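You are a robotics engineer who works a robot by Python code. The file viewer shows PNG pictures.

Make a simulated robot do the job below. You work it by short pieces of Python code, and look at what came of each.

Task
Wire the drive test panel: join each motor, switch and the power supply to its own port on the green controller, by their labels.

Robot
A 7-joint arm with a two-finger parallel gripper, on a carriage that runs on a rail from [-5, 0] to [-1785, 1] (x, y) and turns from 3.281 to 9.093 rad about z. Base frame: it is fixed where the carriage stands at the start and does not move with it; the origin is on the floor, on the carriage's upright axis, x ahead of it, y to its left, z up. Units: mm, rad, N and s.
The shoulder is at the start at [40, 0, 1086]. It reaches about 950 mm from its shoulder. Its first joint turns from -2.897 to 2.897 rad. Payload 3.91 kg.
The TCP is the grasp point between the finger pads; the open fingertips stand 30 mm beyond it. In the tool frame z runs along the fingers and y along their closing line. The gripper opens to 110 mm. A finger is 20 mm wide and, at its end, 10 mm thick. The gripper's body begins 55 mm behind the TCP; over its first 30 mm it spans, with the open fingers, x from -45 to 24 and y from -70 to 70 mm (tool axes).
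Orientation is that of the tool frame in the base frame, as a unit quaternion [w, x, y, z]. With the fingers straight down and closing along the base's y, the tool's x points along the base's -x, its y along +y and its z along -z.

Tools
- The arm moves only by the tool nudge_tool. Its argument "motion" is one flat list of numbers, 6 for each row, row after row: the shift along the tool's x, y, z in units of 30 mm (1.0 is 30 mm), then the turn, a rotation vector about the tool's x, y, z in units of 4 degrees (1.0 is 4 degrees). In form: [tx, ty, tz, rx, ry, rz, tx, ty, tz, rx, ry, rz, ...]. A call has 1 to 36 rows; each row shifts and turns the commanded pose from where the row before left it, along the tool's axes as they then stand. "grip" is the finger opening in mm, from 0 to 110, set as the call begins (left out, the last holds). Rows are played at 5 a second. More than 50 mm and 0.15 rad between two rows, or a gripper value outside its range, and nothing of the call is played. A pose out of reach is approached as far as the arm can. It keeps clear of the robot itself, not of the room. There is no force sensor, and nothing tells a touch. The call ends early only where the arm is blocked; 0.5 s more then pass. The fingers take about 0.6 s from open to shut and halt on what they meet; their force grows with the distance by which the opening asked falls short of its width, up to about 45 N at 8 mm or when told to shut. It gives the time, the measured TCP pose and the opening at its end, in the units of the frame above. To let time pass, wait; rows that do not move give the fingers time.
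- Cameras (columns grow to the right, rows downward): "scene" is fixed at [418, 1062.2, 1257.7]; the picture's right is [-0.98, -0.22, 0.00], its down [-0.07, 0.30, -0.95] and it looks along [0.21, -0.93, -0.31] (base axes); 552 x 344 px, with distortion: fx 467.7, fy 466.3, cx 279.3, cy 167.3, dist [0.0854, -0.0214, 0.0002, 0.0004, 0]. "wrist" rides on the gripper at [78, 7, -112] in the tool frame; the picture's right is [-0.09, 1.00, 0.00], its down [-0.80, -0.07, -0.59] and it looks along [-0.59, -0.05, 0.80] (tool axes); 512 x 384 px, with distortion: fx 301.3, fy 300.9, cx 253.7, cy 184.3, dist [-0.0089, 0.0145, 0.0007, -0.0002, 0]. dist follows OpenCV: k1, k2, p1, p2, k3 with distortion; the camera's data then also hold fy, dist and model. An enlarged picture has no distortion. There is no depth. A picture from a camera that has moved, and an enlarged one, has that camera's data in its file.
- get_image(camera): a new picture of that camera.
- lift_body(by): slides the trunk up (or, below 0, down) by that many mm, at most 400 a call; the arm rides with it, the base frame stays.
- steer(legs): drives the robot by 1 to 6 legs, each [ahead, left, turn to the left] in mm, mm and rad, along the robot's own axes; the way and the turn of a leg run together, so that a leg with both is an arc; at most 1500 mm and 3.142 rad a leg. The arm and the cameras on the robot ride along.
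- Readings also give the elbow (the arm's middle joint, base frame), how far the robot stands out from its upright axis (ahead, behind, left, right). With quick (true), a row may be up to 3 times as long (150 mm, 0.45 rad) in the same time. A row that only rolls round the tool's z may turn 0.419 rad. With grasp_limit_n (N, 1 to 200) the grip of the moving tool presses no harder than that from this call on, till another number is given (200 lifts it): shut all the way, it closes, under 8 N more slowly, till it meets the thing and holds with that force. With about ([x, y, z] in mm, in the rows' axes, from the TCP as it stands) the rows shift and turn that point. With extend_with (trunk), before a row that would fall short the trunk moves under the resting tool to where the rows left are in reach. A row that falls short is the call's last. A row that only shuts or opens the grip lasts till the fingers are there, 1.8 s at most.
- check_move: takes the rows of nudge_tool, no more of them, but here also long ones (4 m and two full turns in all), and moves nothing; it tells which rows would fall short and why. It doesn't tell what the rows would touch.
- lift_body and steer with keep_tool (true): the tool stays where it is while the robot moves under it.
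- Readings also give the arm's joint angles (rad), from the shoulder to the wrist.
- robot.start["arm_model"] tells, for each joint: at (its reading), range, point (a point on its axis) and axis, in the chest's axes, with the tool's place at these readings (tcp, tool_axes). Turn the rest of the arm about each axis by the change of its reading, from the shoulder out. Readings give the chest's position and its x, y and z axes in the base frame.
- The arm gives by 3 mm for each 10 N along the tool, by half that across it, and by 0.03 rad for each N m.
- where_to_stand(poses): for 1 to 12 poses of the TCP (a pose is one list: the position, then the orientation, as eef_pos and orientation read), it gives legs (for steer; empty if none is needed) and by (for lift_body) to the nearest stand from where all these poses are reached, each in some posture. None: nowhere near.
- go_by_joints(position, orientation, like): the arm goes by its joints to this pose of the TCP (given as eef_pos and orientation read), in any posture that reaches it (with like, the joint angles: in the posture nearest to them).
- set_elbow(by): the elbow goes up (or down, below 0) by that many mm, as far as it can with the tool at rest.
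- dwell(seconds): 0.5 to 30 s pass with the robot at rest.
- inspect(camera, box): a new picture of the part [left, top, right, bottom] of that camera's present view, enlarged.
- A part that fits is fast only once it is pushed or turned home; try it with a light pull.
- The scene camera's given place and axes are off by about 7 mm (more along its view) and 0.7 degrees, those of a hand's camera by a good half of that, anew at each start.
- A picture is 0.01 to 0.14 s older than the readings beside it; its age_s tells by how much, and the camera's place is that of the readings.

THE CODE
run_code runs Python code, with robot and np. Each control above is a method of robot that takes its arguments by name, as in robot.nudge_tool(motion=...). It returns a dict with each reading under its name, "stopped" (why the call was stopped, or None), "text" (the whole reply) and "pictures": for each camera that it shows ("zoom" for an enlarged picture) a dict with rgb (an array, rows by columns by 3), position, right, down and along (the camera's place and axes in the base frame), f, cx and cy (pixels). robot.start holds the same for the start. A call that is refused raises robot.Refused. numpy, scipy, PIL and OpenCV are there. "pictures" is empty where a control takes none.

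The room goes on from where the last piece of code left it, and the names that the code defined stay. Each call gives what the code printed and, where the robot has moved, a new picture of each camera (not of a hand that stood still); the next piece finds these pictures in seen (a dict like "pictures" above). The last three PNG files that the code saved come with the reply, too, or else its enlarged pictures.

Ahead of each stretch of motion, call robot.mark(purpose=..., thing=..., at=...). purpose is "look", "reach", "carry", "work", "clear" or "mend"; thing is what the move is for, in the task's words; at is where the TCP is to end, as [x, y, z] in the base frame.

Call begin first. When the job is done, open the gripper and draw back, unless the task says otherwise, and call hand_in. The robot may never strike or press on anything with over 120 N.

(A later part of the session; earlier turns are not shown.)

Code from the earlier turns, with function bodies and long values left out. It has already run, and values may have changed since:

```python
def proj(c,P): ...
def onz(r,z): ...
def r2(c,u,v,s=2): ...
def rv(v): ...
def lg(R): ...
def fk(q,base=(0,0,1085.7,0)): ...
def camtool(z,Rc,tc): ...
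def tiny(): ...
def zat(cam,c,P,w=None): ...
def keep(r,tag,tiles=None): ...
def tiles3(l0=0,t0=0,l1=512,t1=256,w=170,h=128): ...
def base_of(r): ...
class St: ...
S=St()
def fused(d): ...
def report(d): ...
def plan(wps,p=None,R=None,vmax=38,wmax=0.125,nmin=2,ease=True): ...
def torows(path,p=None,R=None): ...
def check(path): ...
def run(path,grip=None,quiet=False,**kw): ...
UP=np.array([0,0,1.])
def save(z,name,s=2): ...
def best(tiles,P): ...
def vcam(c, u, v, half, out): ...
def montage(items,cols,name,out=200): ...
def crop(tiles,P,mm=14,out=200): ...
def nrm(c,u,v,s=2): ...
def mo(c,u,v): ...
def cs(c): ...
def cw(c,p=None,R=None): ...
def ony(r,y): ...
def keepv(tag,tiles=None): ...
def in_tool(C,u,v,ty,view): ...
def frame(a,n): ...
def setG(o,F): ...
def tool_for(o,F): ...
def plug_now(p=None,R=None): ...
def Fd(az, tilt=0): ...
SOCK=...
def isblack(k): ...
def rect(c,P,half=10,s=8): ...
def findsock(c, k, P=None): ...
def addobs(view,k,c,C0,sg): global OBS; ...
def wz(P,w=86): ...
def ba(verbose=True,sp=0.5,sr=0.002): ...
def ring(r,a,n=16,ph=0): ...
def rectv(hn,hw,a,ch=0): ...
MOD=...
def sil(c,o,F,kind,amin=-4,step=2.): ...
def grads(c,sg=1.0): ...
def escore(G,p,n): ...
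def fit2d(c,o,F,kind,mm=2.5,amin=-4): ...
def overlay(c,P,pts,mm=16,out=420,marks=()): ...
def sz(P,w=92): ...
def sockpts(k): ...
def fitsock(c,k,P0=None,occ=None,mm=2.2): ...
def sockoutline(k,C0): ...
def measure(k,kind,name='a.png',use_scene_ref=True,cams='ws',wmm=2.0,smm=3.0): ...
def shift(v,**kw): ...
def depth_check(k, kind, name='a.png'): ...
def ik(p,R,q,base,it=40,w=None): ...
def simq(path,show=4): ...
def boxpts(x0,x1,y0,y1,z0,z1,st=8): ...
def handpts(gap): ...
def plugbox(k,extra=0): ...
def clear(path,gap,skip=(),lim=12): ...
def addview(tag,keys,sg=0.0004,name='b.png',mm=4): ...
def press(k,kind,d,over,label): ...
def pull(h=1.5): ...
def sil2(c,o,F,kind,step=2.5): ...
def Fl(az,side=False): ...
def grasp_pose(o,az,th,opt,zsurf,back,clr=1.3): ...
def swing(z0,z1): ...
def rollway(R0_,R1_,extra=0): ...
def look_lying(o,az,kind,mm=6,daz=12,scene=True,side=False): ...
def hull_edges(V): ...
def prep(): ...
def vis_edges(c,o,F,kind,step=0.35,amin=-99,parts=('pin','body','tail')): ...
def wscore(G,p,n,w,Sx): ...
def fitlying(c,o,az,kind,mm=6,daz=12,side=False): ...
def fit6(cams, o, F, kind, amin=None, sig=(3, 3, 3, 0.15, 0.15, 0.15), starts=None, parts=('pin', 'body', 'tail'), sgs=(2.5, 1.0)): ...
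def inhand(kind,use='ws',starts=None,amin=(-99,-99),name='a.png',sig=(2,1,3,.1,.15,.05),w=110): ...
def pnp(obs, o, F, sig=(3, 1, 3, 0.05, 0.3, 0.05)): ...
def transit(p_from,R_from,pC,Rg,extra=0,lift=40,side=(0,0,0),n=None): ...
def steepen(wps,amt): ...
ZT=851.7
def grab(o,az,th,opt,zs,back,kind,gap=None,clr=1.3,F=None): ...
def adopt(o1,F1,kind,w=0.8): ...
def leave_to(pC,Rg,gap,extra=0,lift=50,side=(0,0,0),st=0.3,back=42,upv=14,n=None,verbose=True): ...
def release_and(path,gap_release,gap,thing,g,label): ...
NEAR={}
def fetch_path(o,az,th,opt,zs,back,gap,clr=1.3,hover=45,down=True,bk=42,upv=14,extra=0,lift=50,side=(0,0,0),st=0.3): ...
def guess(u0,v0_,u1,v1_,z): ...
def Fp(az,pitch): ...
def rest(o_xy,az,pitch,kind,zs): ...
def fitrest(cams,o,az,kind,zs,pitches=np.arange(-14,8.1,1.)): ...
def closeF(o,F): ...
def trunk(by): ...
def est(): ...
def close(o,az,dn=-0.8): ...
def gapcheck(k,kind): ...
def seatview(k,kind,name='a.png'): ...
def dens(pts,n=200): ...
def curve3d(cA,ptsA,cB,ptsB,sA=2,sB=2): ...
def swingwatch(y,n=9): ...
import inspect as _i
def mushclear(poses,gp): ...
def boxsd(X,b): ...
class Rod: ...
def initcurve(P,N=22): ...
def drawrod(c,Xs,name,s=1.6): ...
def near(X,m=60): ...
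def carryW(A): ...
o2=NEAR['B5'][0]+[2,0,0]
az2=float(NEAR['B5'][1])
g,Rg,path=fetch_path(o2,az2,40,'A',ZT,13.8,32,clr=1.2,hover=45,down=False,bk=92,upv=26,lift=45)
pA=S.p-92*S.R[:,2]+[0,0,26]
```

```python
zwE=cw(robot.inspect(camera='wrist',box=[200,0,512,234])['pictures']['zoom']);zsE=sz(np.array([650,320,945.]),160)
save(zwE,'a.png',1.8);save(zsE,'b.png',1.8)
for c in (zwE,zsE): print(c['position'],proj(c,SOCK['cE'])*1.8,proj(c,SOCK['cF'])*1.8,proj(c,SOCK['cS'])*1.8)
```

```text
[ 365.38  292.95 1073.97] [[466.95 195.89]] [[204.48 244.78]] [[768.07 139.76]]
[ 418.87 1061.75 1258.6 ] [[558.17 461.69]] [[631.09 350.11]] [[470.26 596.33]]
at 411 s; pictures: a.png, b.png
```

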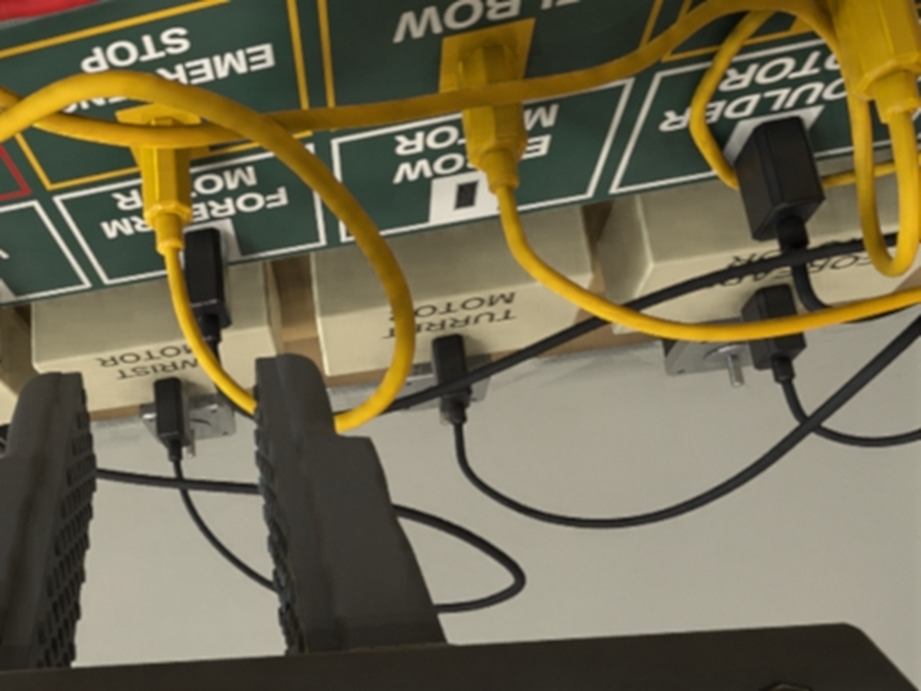

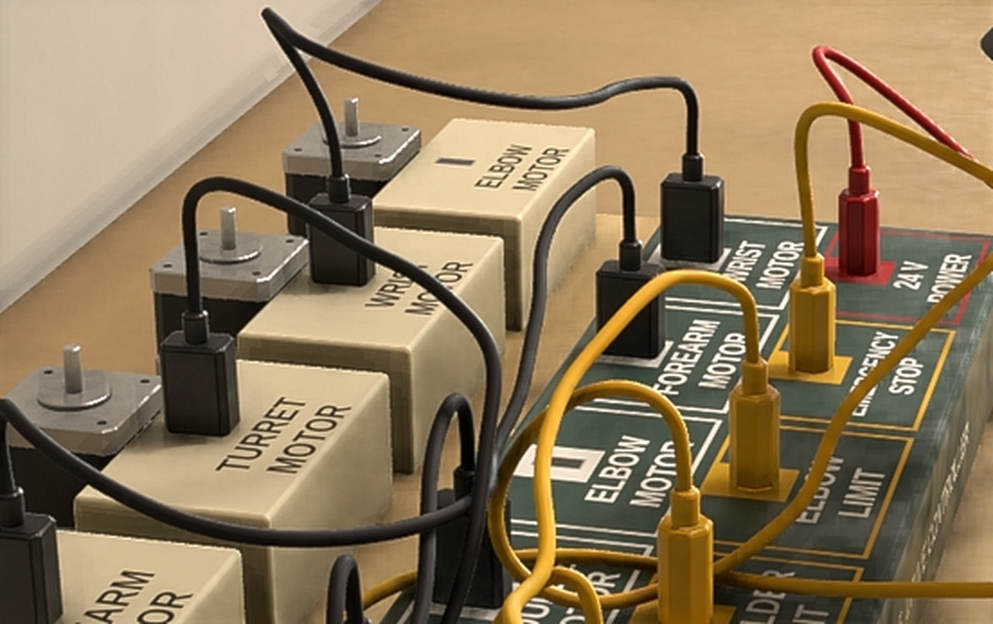

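```python
print('F');curve3d(zwE,[(235,400),(335,418),(400,403),(470,380),(560,338),(650,300),(750,268),(850,247)],zsE,[(630,240),(622,178),(590,180),(555,215),(540,270),(533,340),(520,400),(495,460),(470,510),(400,532),(300,540),(200,522)],1.8,1.8)
print('EL');curve3d(zwE,[(520,250),(570,292),(640,322),(720,331),(800,322),(900,303)],zsE,[(755,360),(745,305),(700,278),(650,292),(600,345),(560,400),(545,460),(545,540),(530,590)],1.8,1.8)
print('W');curve3d(zwE,[(200,520),(260,580),(440,608),(520,578),(480,545),(400,512),(260,489),(100,473)],zsE,[(338,175),(325,110),(295,55),(268,14),(330,55),(430,90),(550,103),(640,85),(685,88),(692,150)],1.8,1.8)
print('ES');curve3d(zwE,[(190,335),(245,402),(340,422),(395,375),(402,300),(360,225)],zsE,[(810,255),(803,170),(808,120),(835,108),(900,135),(990,190)],1.8,1.8)
print('T');curve3d(zwE,[(480,490),(560,520),(660,513),(750,468),(820,415),(900,335)],zsE,[(195,310),(190,220),(215,185),(300,208),(400,265),(470,320),(493,380),(487,470),(465,570)],1.8,1.8)
g,Rg=grasp_pose(o2,az2,40,'A',ZT,13.8,1.2)
wps=steepen(transit(S.p,S.R,g+[0,0,45],Rg,0,lift=45,n=3),0.3)
path=plan(wps,vmax=40,wmax=0.14);print(len(path),check(path),clear(path,32,lim=15))
robot.mark(purpose='reach',thing='black cable for ELBOW MOTOR',at=list(g))
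run(path,grip=32)
o,az=look_lying(o2,az2,'B',scene=False)
```

```text
F
(235, 400) [[625.0, 257.0, 965.0], [649.0, 254.0, 955.0]]
(335, 418) [[620.0, 287.0, 977.0], [636.0, 287.0, 971.0]]
(400, 403) [[610.0, 306.0, 979.0], [637.0, 307.0, 969.0]]
(470, 380) [[607.0, 325.0, 977.0], [633.0, 328.0, 966.0]]
(560, 338) [[628.0, 354.0, 959.0]]
(650, 300) [[623.0, 378.0, 954.0], [707.0, 406.0, 914.0]]
(750, 268) [[621.0, 403.0, 950.0], [677.0, 427.0, 923.0]]
(850, 247) [[618.0, 426.0, 950.0], [650.0, 443.0, 934.0]]
EL
(520, 250) [[572.0, 336.0, 959.0], [624.0, 346.0, 931.0]]
(570, 292) [[577.0, 346.0, 970.0], [609.0, 354.0, 954.0]]
(640, 322) [[583.0, 362.0, 978.0], [595.0, 365.0, 972.0]]
(720, 331) [[581.0, 377.0, 983.0], [589.0, 380.0, 980.0]]
(800, 322) [[571.0, 389.0, 988.0], [592.0, 399.0, 980.0]]
(900, 303) [[562.0, 403.0, 991.0], [595.0, 421.0, 977.0]]
W
(200, 520) [[737.0, 222.0, 972.0], [703.0, 228.0, 981.0]]
(260, 580) [[740.0, 246.0, 1000.0], [734.0, 247.0, 1002.0]]
(440, 608) [[713.0, 316.0, 1023.0], [707.0, 316.0, 1024.0]]
(520, 578) [[693.0, 343.0, 1018.0], [678.0, 341.0, 1021.0]]
(480, 545) [[694.0, 332.0, 1005.0], [658.0, 327.0, 1012.0]]
(400, 512) [[702.0, 306.0, 987.0], [636.0, 303.0, 1004.0], [627.0, 303.0, 1006.0], [609.0, 302.0, 1011.0]]
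(260, 489) [[722.0, 251.0, 965.0], [643.0, 260.0, 990.0], [611.0, 264.0, 999.0]]
(100, 473) [[752.0, 172.0, 938.0], [661.0, 201.0, 971.0], [629.0, 210.0, 982.0]]
ES
(190, 335) [[572.0, 254.0, 968.0], [540.0, 260.0, 984.0]]
(245, 402) [[572.0, 267.0, 988.0], [552.0, 269.0, 996.0]]
(340, 422) [[566.0, 289.0, 999.0], [552.0, 290.0, 1004.0]]
(395, 375) [[564.0, 303.0, 990.0], [537.0, 302.0, 1001.0]]
(402, 300) [[559.0, 306.0, 974.0], [524.0, 304.0, 992.0]]
(360, 225) [[511.0, 297.0, 984.0]]
T
(480, 490) [[734.0, 339.0, 973.0], [706.0, 336.0, 981.0]]
(560, 520) [[716.0, 364.0, 993.0], [709.0, 362.0, 995.0]]
(660, 513) [[709.0, 396.0, 996.0], [686.0, 389.0, 1001.0]]
(750, 468) [[699.0, 423.0, 986.0], [657.0, 407.0, 997.0]]
(820, 415) [[634.0, 417.0, 991.0]]
(900, 335) [[617.0, 431.0, 977.0]]
20 every row is in reach {}
t 415.7 cmd [ 414.78 -418.39  924.84] meas-cmd [-1.18  0.19 -0.64] fk-cmd [-0.58 -0.86  0.04] rot [ 3.5   0.96 -1.58] gap 31.7 q [ 0.79  1.4  -1.02  0.94  0.33  1.69 -1.03] trunk 1109.1 stopped None
wrist [ 377.66 -419.83  858.3 ] 180.0
at 416 s; pictures: scene, wrist, a.png
```

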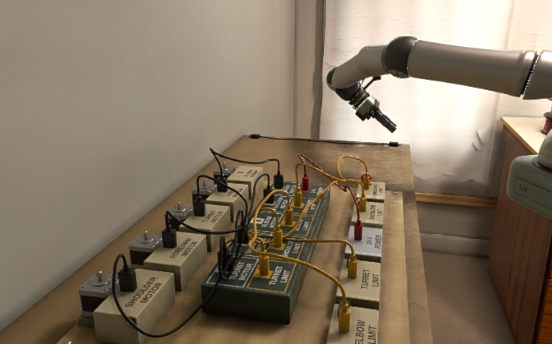

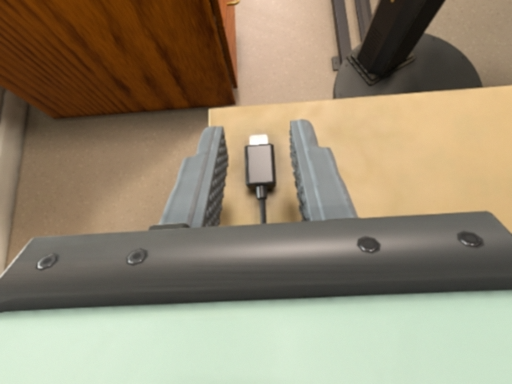

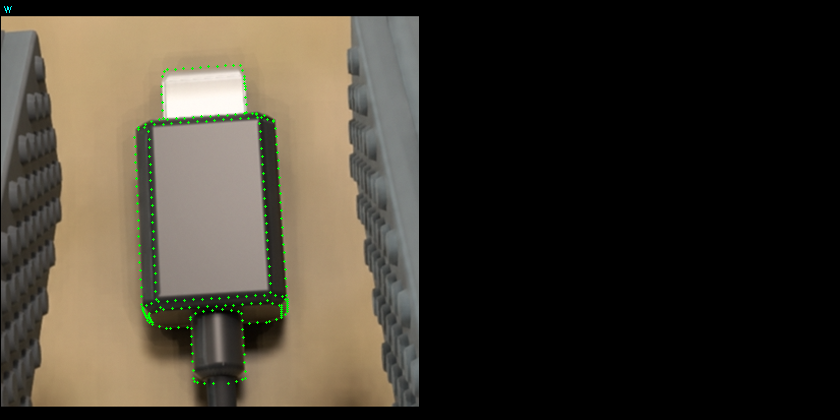

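```python
g,Rg=grasp_pose(o,az,40,'A',ZT,13.8,1.2);g=g+[0.6,0.2,0]
robot.mark(purpose='reach',thing='black cable for ELBOW MOTOR',at=list(g))
run(plan([(g+[0,0,18],Rg)],vmax=20,ease=False)+[(g+[0,0,h],Rg) for h in (8,2.5,0)])
close(o,az,-0.4);print(S.r['finger_gap'],S.Go)
t=SOCK['mE'];L=MOD['B']['L'];print(t,L)
x,y=o[:2]
W=[((x,y,900),Fd(180,88)),((398,y+16,1020),Fd(180,55)),((445,y+90,1085),Fd(186,24)),((560,-155,1075),Fd(228,5)),((705,45,1020),Fd(264)),(t+[0,-2,L+45],Fd(270))]
path=plan([tool_for(*w) for w in W],vmax=40,wmax=0.14)+[tool_for(t+[0.6,-1.5,L+h],Fd(270)) for h in (28,15,8,4.5)]
print(len(path),check(path),clear(path,18.6,lim=15));simq(path,6)
o1,F1=inhand('B','w')
```

```text
t 416.9 cmd [ 415.04 -419.63  879.84] meas-cmd [-1.74  0.63  1.66] fk-cmd [-1.66 -0.77  1.18] rot [ 3.5  -1.71  2.78] gap 31.7 q [ 0.82  1.46 -0.99  0.91  0.35  1.66 -0.99] trunk 1109.1 stopped None
t 417.5 cmd [ 415.04 -419.63  879.84] meas-cmd [-1.64  0.63  1.76] fk-cmd [-1.66 -0.77  1.18] rot [ 3.5  -1.71  2.78] gap 18.9 q [ 0.82  1.46 -0.99  0.91  0.35  1.66 -0.99] trunk 1109.1 stopped None
18.9 [ 7.22  0.15 42.74]
[735.13  90.83 907.13] 9.5
30 every row is in reach {}
0 [ 0.81  1.43 -1.    0.93  0.34  1.66 -1.  ] elbow [ 387. -127. 1142.] 0.000
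6 [ 0.69  0.84 -1.02  1.41  0.55  1.34 -1.22] elbow [ 319.  -70. 1348.] 0.000
12 [ 0.57  0.41 -0.83  1.81  0.89  1.06 -1.67] elbow [ 207.  -22. 1448.] 0.000
18 [ 0.56  0.61 -0.52  1.54  1.    1.31 -2.05] elbow [ 279.  -15. 1401.] 0.000
24 [ 0.48  1.08 -0.35  0.89  1.01  1.46 -1.99] elbow [ 387.   11. 1258.] 0.000
29 [ 0.48  1.17 -0.34  0.85  1.02  1.42 -2.02] elbow [ 399.   11. 1225.] 0.000
shift [-2.01  0.14  0.63] turn deg [-1.86 -0.43 -1.04]
at 418 s; pictures: scene, wrist, a.png
```

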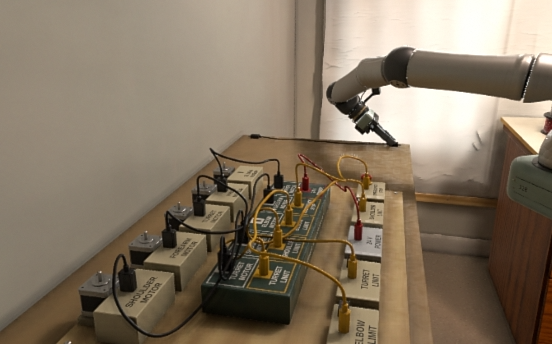

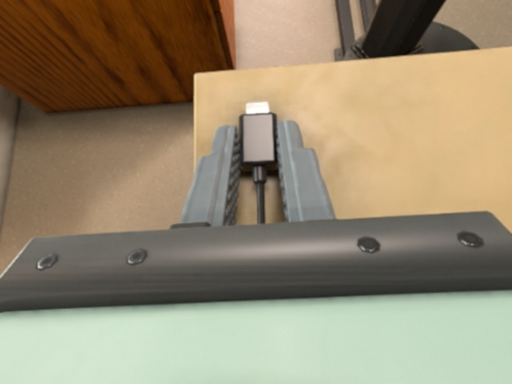

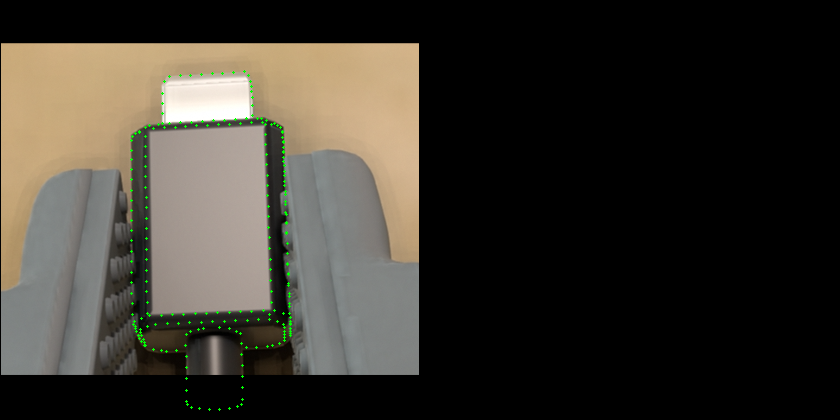

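```python
robot.mark(purpose='carry',thing='black plug to the ELBOW MOTOR socket',at=list(path[-1][0]))
run(path)
d=measure('mE','B',wmm=3,smm=4)
o1,F1=inhand('B','ws',name='c.png')
save(sz(np.array([720,-50,900.]),130),'b.png',1.6)
```

```text
t 423.8 cmd [735.88  67.39 958.52] meas-cmd [-1.28  0.71 -0.62] fk-cmd [-1.34  0.36  1.25] rot [3.52 2.66 0.97] gap 18.9 q [ 0.47  1.17 -0.38  0.85  1.05  1.44 -2.03] trunk 1108.2 stopped None
w plug shift mm [0.61 0.45] socket shift mm [-1.59 -1.79]
s plug shift mm [ 0.88 -0.34] socket shift mm [-0.06  0.01]
tip - socket [-1.28  0.94  5.81] correction [-1.88  2.44  1.31] resid [-0.09  0.    0.08  0.01]
shift [-0.34  0.38 -0.21] turn deg [-2.06  2.37 -1.65]
at 424 s; pictures: scene, wrist, a.png, c.png, b.png
```

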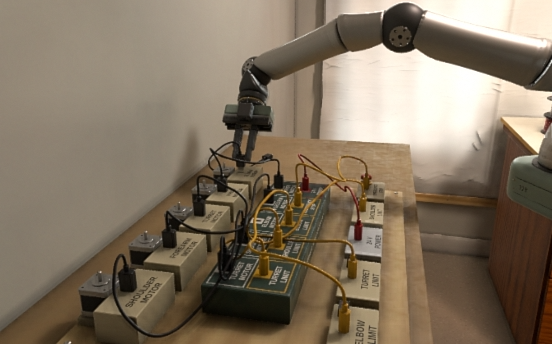

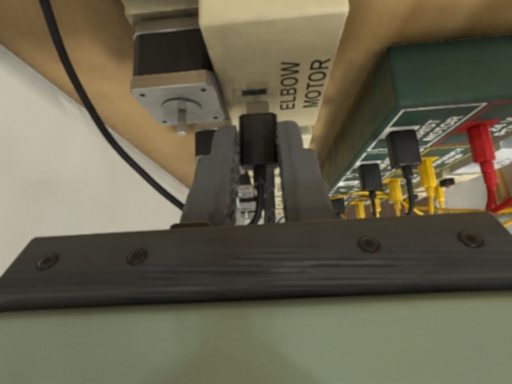

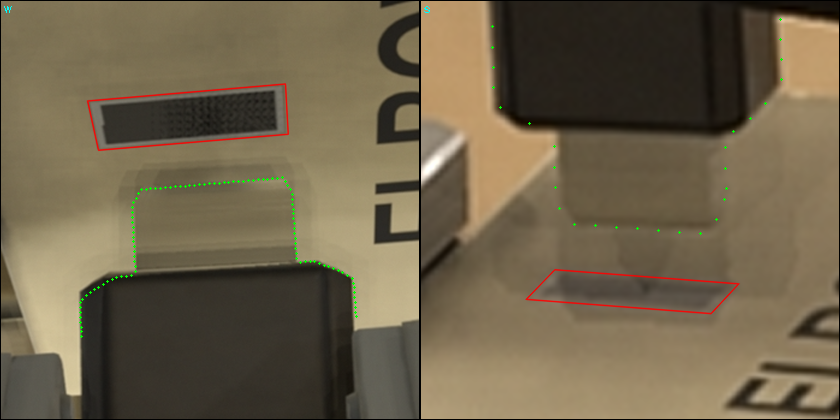

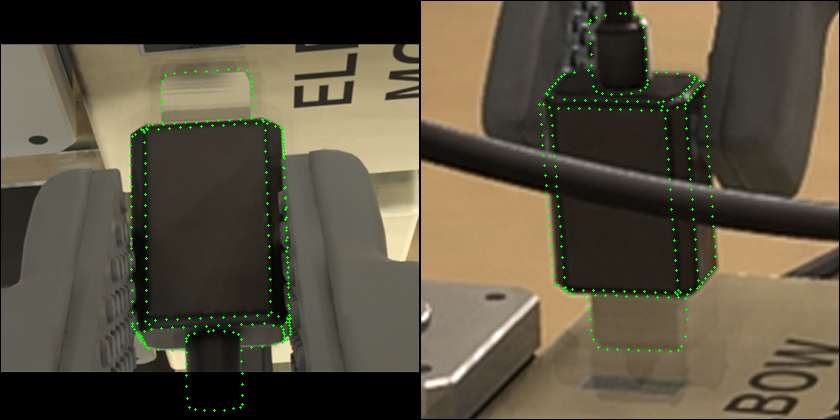

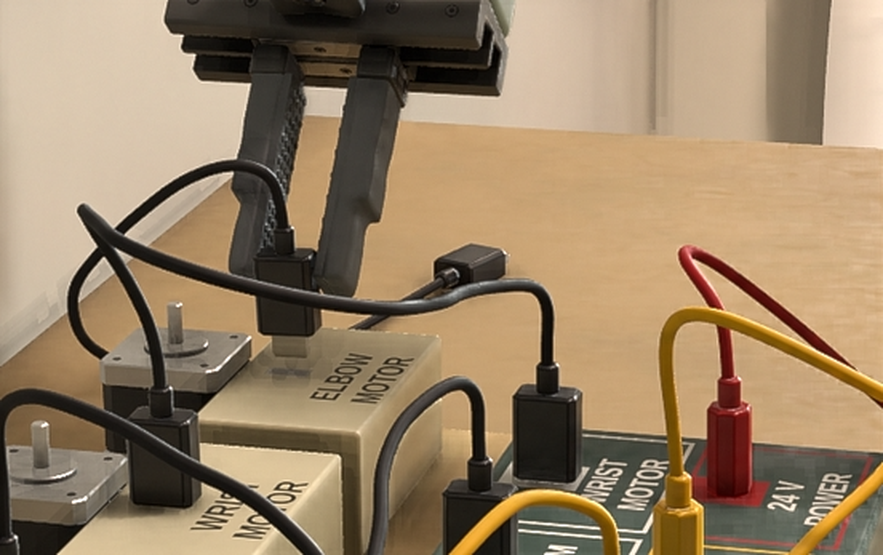

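```python
def pressR(k,kind,d,over,label,Rn):
    # turn the hand to Rn about the plug's tip while lining up, then press
    L=MOD[kind]['L'];o_,F_=plug_now();tip=o_+L*F_[:,2];loc=S.R.T@(tip-S.p)
    pose=lambda h,R:(tip-[d[0],d[1],h]-R@loc,R)
    S.seat=pose(d[2]+L,Rn)[0];robot.mark(purpose='work',thing=label,at=list(S.seat))
    hs=[max(d[2]*0.3,0.5),d[2]*0.65,d[2]-0.3]+list(np.linspace(d[2]+2.5,d[2]+L+over,int(np.ceil((L+over-2.5)/3))+1))
    return run([pose(h,Rn) for h in hs])
o_,F_=plug_now();w_=lg(F_.T@F1);print(np.degrees(w_),F1[:,2])
Fm=F_@rv(w_*np.array([0.8,0.5,0.0]));tip=o_+L*F_[:,2];setG(tip-L*Fm[:,2],Fm)
d=measure('mE','B',wmm=3,smm=4)
Rn=Fd(270)@S.GF.T;print(np.degrees(lg(Rn@S.R.T)))
pressR('mE','B',d,6.6,'black plug into the ELBOW MOTOR socket',Rn)
seatview('mE','B','b.png')
```

```text
[-2.06  2.37 -1.65] [-0.04 -0.04 -1.  ]
w plug shift mm [ 0.81 -0.  ] socket shift mm [-1.59 -1.79]
s plug shift mm [ 1.27 -0.37] socket shift mm [-0.06  0.01]
tip - socket [-1.51  0.37  5.67] correction [-2.11  1.87  1.17] resid [-0.11  0.02  0.09  0.02]
[ 1.18 -1.65 -0.  ]
t 425.8 cmd [736.05  66.06 936.27] meas-cmd [-0.35  0.14  6.43] fk-cmd [-1.46 -1.04  5.55] rot [12.77  0.42  3.44] gap 18.9 q [ 0.48  1.19 -0.35  0.88  1.07  1.4  -2.09] trunk 1107.8 stopped None
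gap 0.1
at 426 s; pictures: scene, wrist, a.png, b.png
```

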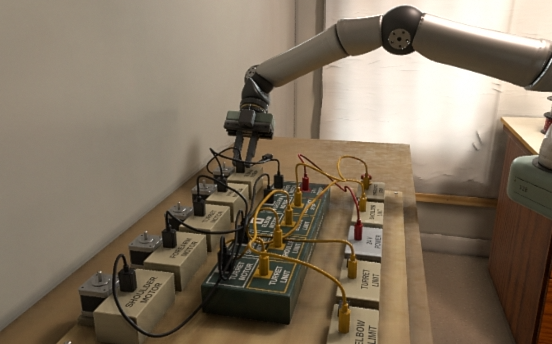

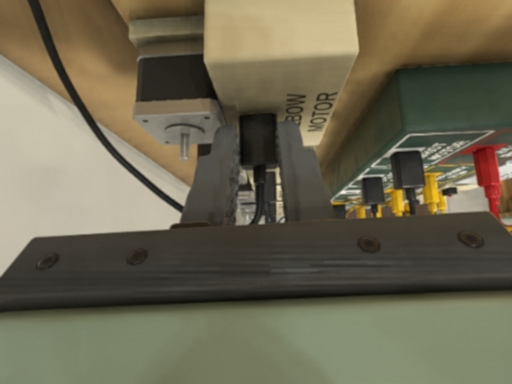

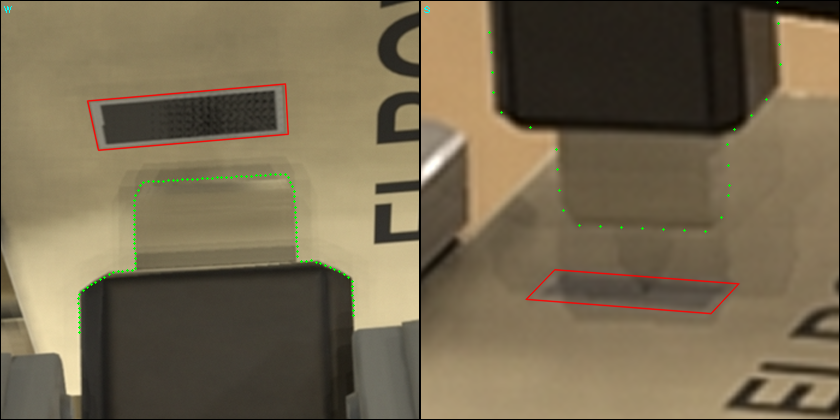

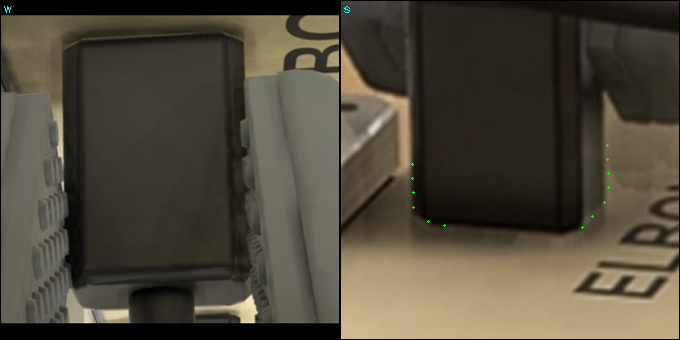

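```python
pull(1.7);print('gap',gapcheck('mE','B'));plugbox('mE',10)
zs3=sz(np.array([720,-50,900.]),130);P=onz(r2(zs3,470,265,1.6),858.3);print(P)
zs=sz(P,40);save(zs,'b.png',1.4)
oo,aa,im=fitlying(sz(P,60),P+12*Fl(258)[:,2],258,'B',10,20,False);print(oo,aa);montage([('s',im)],1,'a.png',420)
```

```text
t 426.7 cmd [736.05  66.06 944.57] meas-cmd [-0.45  0.64 -1.57] fk-cmd [-0.31 -0.71 -0.74] rot [-0.57  0.58 -1.22] gap 18.9 q [ 0.48  1.18 -0.35  0.89  1.07  1.39 -2.09] trunk 1107.5 stopped None
gap -0.0
[ 745.77 -194.93  858.3 ]
[ 740.55 -203.92  858.3 ] 251.75
at 427 s; pictures: scene, wrist, b.png, a.png
```

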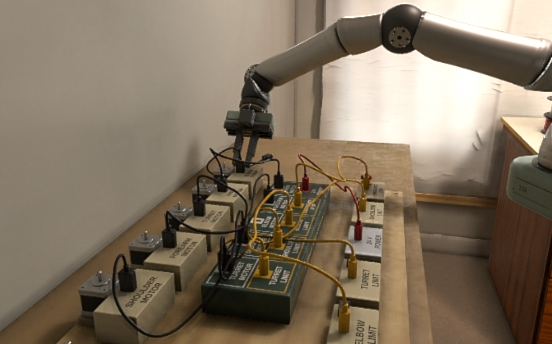

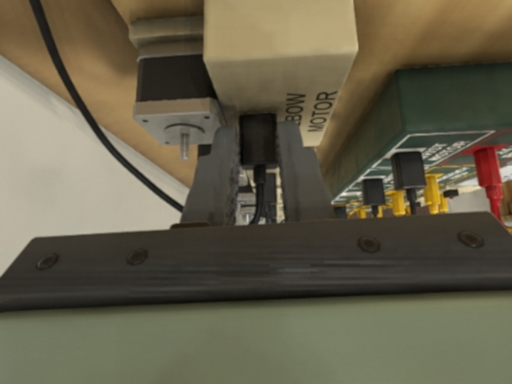

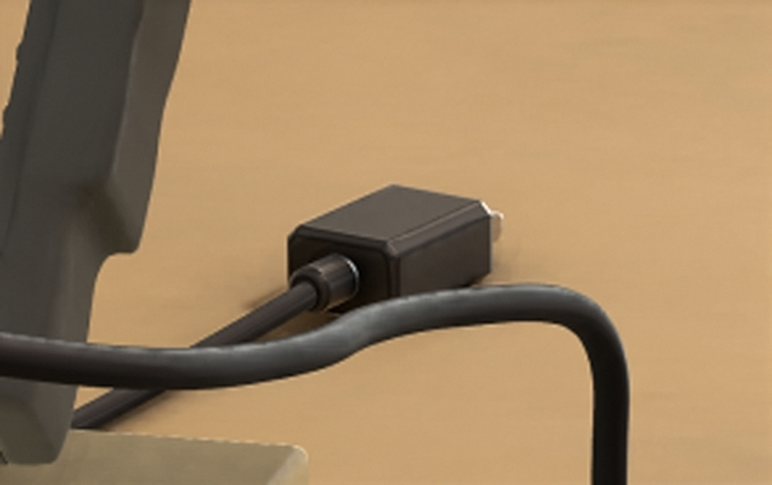

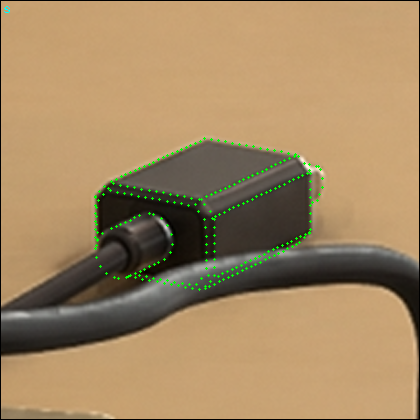

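```python
o2=np.array([744.,-208,858.3])
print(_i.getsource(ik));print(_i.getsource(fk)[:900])
q=np.array(S.r['joint angles']);b=base_of(S.r);J=fk(q,b)[2];print(np.round(J),S.R.T@(np.array(J[5])-S.p),np.linalg.norm(np.array(J[3])-J[1]),np.linalg.norm(np.array(J[5])-J[3]))
for az_ in (252,256,260,264):
    for th in (36,45,60):
        g,Rg=grasp_pose(o2,az_,th,'A',ZT,12,1.2);wp=g+Rg@(S.R.T@(np.array(J[5])-S.p))
        print(az_,th,wp.round(),round(np.hypot(*(wp-J[1])[:2])),round(np.linalg.norm(wp-J[1])),robot.check_move(motion=torows([(g,Rg)]))['text'][:150])
```

```text
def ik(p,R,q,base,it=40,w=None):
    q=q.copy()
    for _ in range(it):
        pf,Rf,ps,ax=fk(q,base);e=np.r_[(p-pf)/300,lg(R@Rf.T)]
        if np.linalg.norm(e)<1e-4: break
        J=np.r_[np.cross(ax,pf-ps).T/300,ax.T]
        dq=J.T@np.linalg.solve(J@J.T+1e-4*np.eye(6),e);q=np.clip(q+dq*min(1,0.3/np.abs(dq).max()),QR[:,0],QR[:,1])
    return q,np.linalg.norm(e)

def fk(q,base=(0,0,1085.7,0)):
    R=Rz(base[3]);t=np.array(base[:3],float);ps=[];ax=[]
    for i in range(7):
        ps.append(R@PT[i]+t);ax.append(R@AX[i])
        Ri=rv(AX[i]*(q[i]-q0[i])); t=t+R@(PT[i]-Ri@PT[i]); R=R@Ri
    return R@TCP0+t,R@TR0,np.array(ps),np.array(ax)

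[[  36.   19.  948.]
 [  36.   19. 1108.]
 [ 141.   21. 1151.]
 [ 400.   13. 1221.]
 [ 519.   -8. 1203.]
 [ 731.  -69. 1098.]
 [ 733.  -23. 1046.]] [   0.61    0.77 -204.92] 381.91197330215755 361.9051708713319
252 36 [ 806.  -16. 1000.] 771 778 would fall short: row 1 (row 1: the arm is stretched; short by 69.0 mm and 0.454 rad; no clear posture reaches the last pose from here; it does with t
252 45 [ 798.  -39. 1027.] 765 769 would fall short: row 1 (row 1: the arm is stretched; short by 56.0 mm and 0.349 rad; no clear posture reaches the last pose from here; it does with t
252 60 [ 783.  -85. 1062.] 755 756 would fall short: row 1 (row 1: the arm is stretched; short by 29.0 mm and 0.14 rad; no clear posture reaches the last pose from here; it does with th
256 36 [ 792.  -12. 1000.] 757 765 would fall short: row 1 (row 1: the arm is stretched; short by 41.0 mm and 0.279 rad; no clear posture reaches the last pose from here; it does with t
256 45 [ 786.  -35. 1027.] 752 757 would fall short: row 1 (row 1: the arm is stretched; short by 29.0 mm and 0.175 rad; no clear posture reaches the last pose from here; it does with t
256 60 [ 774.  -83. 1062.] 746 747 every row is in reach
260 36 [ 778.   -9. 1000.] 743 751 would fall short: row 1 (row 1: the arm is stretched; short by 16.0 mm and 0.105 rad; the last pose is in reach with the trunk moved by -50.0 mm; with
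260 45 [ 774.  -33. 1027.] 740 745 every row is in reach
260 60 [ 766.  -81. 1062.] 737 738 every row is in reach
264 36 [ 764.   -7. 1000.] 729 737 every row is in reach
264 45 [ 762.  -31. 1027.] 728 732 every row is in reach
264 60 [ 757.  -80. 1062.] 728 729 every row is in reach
at 427 s; pictures: scene, wrist
```

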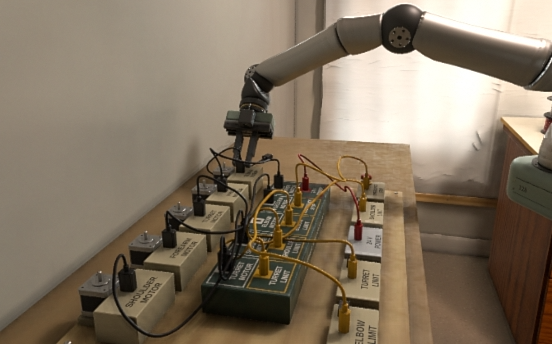

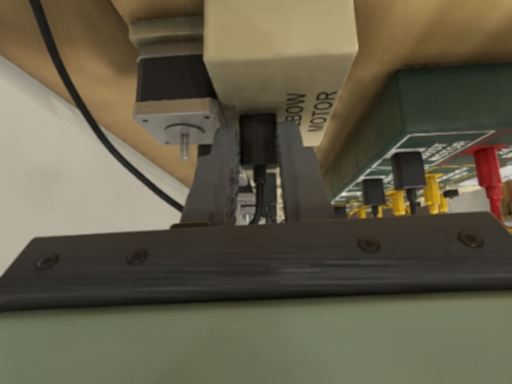

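```python
AZ=257.;TH=37
lat=np.cross(UP,Fl(AZ)[:,2]);print(lat)
OFF=29
g,Rg=grasp_pose(o2-OFF*lat,AZ,TH,'A',ZT,12,1.3)
pA=S.p-45*S.R[:,2]+[0,0,14]
p1=plan([(pA,S.R)],vmax=30)
wps=transit(pA,S.R,g+[0,0,48],Rg,0,lift=20,side=(-22,0,0),n=3)
p2=plan(wps,p=pA,R=S.R,vmax=38,wmax=0.14)
print(len(p1),len(p2),check(p1+p2+[(g,Rg)]),clear(p1,24.5,lim=8),clear(p2+[(g,Rg)],92,lim=25));simq(p1+p2+[(g,Rg)],3)
for p,R in p2: print(p.round(),R[:,2].round(2))
```

```text
[ 0.97 -0.22  0.  ]
4 14 every row is in reach {('finger', 'plugmE'): (1.1, 0)} {('finger', 'table'): (1.8, 14)}
0 [ 0.49  1.17 -0.36  0.88  1.06  1.41 -2.08] elbow [ 399.   10. 1225.] 0.000
3 [ 0.52  1.13 -0.37  0.85  1.04  1.48 -2.06] elbow [ 394.   -3. 1238.] 0.000
6 [ 0.43  1.09 -0.53  0.89  0.86  1.45 -1.97] elbow [ 388.   23. 1256.] 0.000
9 [ 0.34  1.13 -0.71  0.86  0.64  1.43 -1.85] elbow [ 391.   52. 1245.] 0.000
12 [ 0.25  1.23 -0.89  0.84  0.45  1.37 -1.72] elbow [ 398.   81. 1211.] 0.000
15 [ 0.23  1.42 -1.06  0.74  0.29  1.33 -1.55] elbow [ 409.   89. 1147.] 0.000
18 [ 0.29  1.6  -1.12  0.55  0.24  1.36 -1.41] elbow [ 414.   63. 1080.] 0.000
[731.  28. 992.] [ 0.01  0.61 -0.79]
[725.  14. 992.] [-0.01  0.51 -0.86]
[719.  -2. 991.] [-0.03  0.4  -0.92]
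[714. -18. 989.] [-0.05  0.28 -0.96]
[712. -34. 988.] [-0.08  0.16 -0.98]
[711. -51. 984.] [-0.1   0.03 -0.99]
[710. -67. 979.] [-0.12 -0.1  -0.99]
[709. -83. 973.] [-0.14 -0.23 -0.96]
[709. -99. 966.] [-0.15 -0.35 -0.93]
[ 710. -115.  959.] [-0.16 -0.47 -0.87]
[ 713. -131.  950.] [-0.16 -0.58 -0.8 ]
[ 717. -147.  940.] [-0.17 -0.67 -0.72]
[ 722. -160.  932.] [-0.18 -0.75 -0.64]
[ 724. -166.  927.] [-0.18 -0.78 -0.6 ]
at 427 s; pictures: scene, wrist
```

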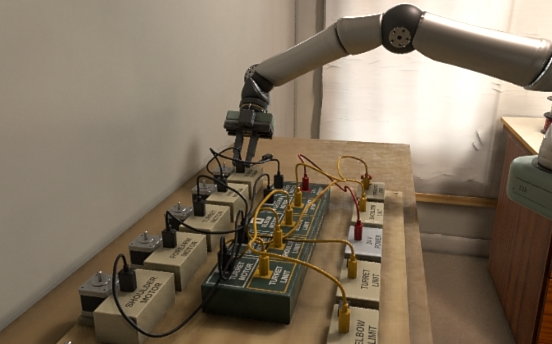

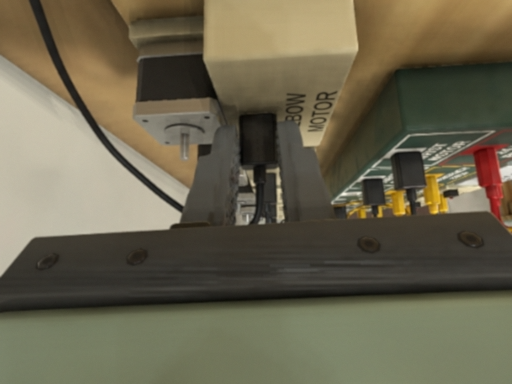

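```python
robot.mark(purpose='clear',thing='black plug in the ELBOW MOTOR socket',at=list(pA))
run([(S.p,S.R)],grip=24.5,quiet=True)
run(p1,quiet=True)
robot.mark(purpose='reach',thing='other plug of the ELBOW MOTOR cable',at=list(g))
run(p2,grip=92)
o,az=look_lying(o2,252,'B',mm=9,daz=12,scene=False)
save(sz(np.array([760,-80,900.]),120),'b.png',1.6)
```

```text
t 432.1 cmd [ 723.83 -166.44  927.04] meas-cmd [-1.83 -0.26  0.46] fk-cmd [-1.1   0.44  1.46] rot [ 3.08 -3.28  1.94] gap 91.9 q [ 0.26  1.5  -1.08  0.65  0.18  1.35 -1.46] trunk 1107.0 stopped None
wrist [ 743.23 -207.69  858.3 ] 250.75
at 432 s; pictures: scene, wrist, a.png, b.png
```

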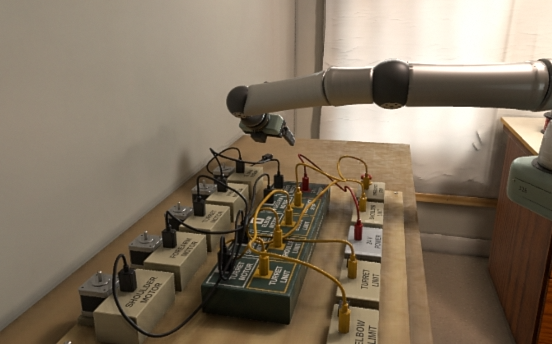

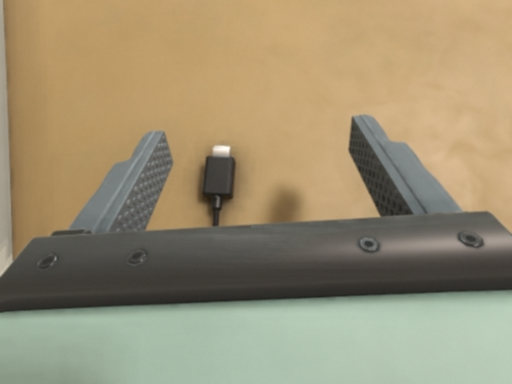

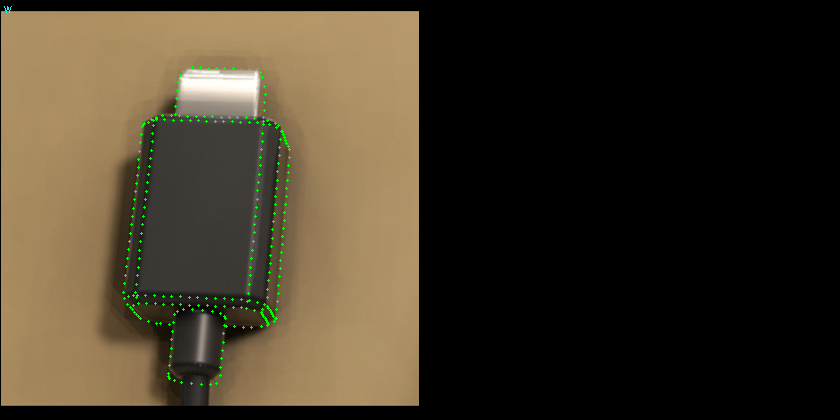

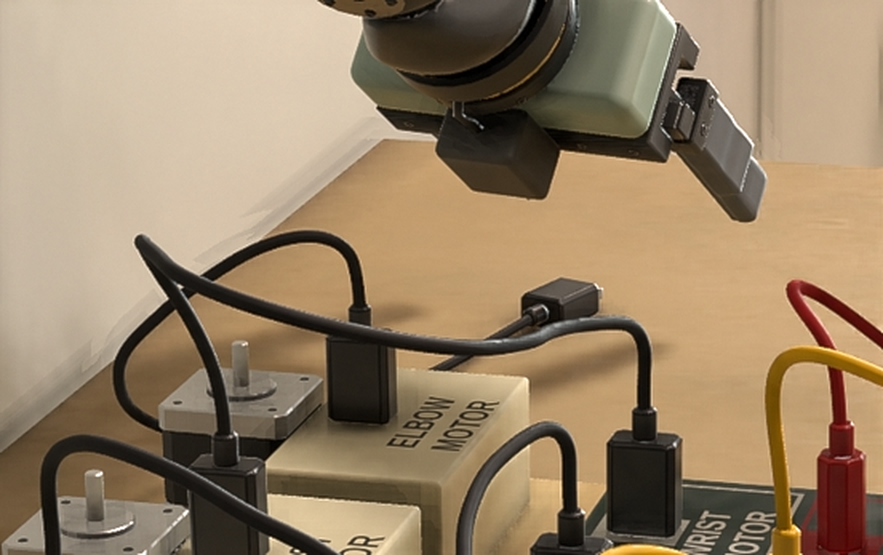

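```python
om=o-16*Fl(az)[:,2];oT=om+16*Fl(AZ)[:,2]-OFF*lat
g,Rg=grasp_pose(oT,AZ,TH,'A',ZT,12.5,1.3);g=g+[0.8,0,0]
pth=plan([(g+[0,0,18],Rg)],vmax=20,ease=False)+[(g+[0,0,h],Rg) for h in (8,2.5,0)]
print(check(pth))
robot.mark(purpose='reach',thing='other plug of the ELBOW MOTOR cable',at=list(g))
run(pth)
close(oT,AZ,-0.4);print(S.r['finger_gap'],S.Go)
o1,F1=inhand('B','w',sig=(2,1,4,.1,.15,.05))
save(sz(np.array([725,-190,870.]),60),'b.png',1.4)
```

```text
every row is in reach
t 433.5 cmd [ 725.65 -166.12  879.04] meas-cmd [-1.65  0.52  0.66] fk-cmd [-1.28  1.02  0.62] rot [ 4.49 -2.16  1.25] gap 91.9 q [ 0.3   1.58 -1.06  0.56  0.18  1.35 -1.4 ] trunk 1107.0 stopped None
t 434.7 cmd [ 725.65 -166.12  879.04] meas-cmd [-1.25  1.32  0.36] fk-cmd [-0.53  0.88  1.19] rot [-1.37  2.32  2.51] gap 18.8 q [ 0.3   1.59 -1.06  0.53  0.18  1.37 -1.39] trunk 1107.0 stopped None
18.8 [ 5.17  0.15 41.98]
shift [-3.19 -0.54  1.79] turn deg [1.13 1.64 0.76]
at 435 s; pictures: scene, wrist, a.png, b.png
```

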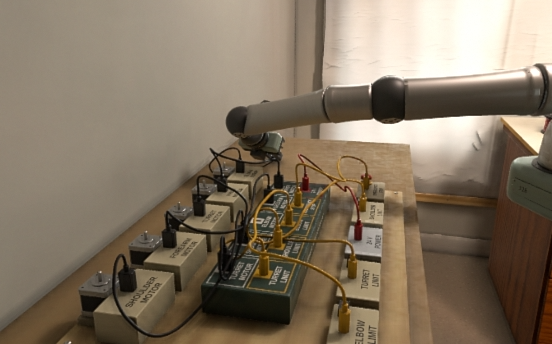

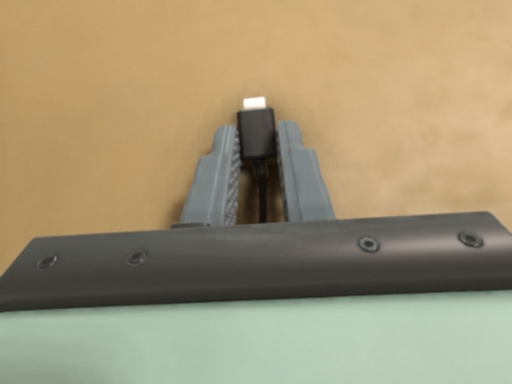

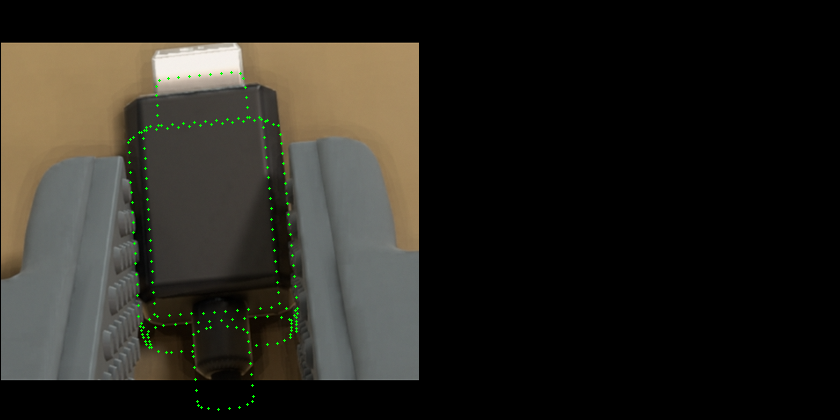

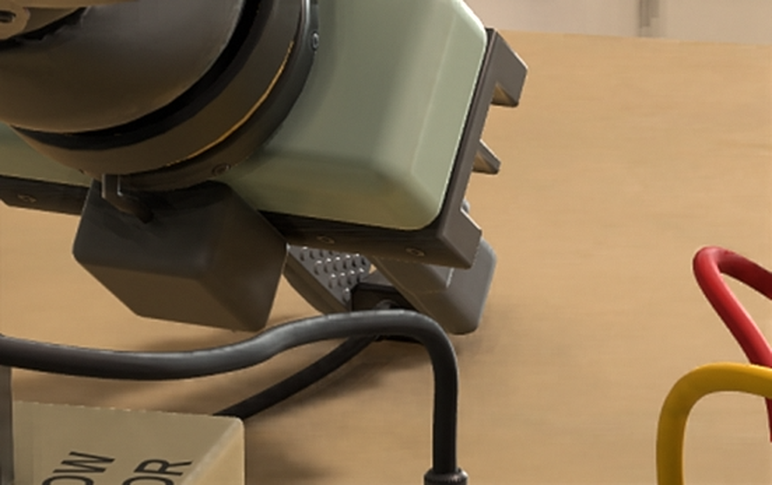

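```python
oa,aa=look_lying(oT+4.5*Fl(AZ)[:,2],AZ,'B',mm=4,daz=5,scene=False)
print((oa-oT)@Fl(AZ)[:,2],(oa-oT)@lat,aa)
e=est()
setG(oa+[0,0,-0.4]-np.array([-1.0,0.6,0]),Fl(aa));print(S.Go,np.degrees(np.arcsin(S.GF[1,2])))
o1,F1=inhand('B','w',name='b.png')
```

```text
wrist [ 717.13 -206.22  858.3 ] 258.75
4.350289037066775 1.4980046144777233 258.75
eef,cam,fk - cmd [-1.25  1.32  0.36 -0.99  1.83  0.16 -0.53  0.88  1.19] mean [-0.93  1.35  0.57]
[ 8.   -1.83 45.75] -1.7499999999999907
shift [-0.55  1.12  0.06] turn deg [-0.13  1.   -0.25]
at 435 s; pictures: a.png, b.png
```

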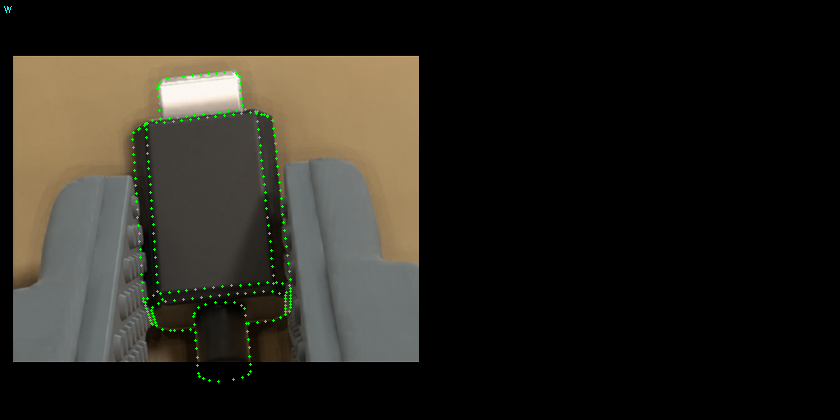

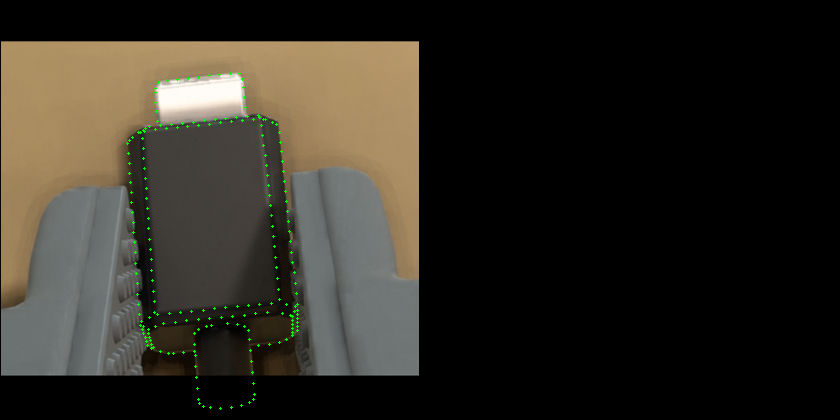

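```python
o_,F_=plug_now();setG(o1+0.3*F1[:,0],F_);print(S.Go)
t=SOCK['cE'];print(t);x,y=plug_now()[0][:2]
W=[((x,y+2,900),Fd(259,87)),((700,-165,1000),Fd(261,60)),((640,-60,1085),Fd(266,26)),((596,120,1095),Fd(270,4)),((602,290,1045),Fd(270)),((605.5,332,1005),Fd(270))]
path=plan([tool_for(*w) for w in W]+[tool_for((606,332.5,968),Fd(270))],vmax=36,wmax=0.13)
print(len(path),check(path),clear(path,18.6,lim=15));simq(path,5)
print([round(float(np.linalg.norm(plug_now(p,R)[0]-37*plug_now(p,R)[1][:,2]-[735,91,944]))) for p,R in path])
if 'every row' in check(path):
    robot.mark(purpose='carry',thing='black plug to the ELBOW MOTOR port of the controller',at=list(tool_for(t+[0,0,L+4.5],Fd(270))[0]))
    run(path)
    zs=sz(np.array([660,280,960.]),150);save(zs,'b.png',1.7)
    zw=cw(robot.inspect(camera='wrist',box=[120,20,400,230])['pictures']['zoom']);save(zw,'a.png',1.6)
```

```text
[ 7.99 -0.68 45.86]
[627.61 334.4  907.26]
24 every row is in reach {}
0 [ 0.29  1.55 -1.06  0.57  0.18  1.36 -1.42] elbow [ 415.   65. 1096.] 0.000
5 [ 0.29  1.09 -0.87  0.89  0.37  1.35 -1.75] elbow [ 383.   64. 1260.] 0.000
10 [ 0.32  0.71 -0.66  1.21  0.64  1.48 -1.98] elbow [ 307.   44. 1375.] 0.000
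15 [ 0.18  0.57 -0.51  1.47  0.87  1.4  -1.96] elbow [ 262.   75. 1409.] 0.000
20 [-0.01  0.68 -0.41  1.45  1.    1.18 -1.83] elbow [ 276.  137. 1380.] 0.000
23 [-0.02  0.79 -0.37  1.45  1.07  1.08 -1.9 ] elbow [ 298.  154. 1350.] 0.000
[270, 262, 253, 246, 241, 238, 237, 238, 240, 242, 236, 230, 228, 229, 233, 239, 244, 251, 260, 271, 283, 292, 284, 281]
t 440.1 cmd [ 606.58  311.29 1009.44] meas-cmd [-1.68  0.71  0.76] fk-cmd [-1.04  0.99  0.24] rot [ 2.19  2.56 -0.89] gap 18.8 q [-0.06  0.8  -0.43  1.46  1.11  1.11 -1.92] trunk 1107.2 stopped None
at 440 s; pictures: scene, wrist, b.png, a.png
```

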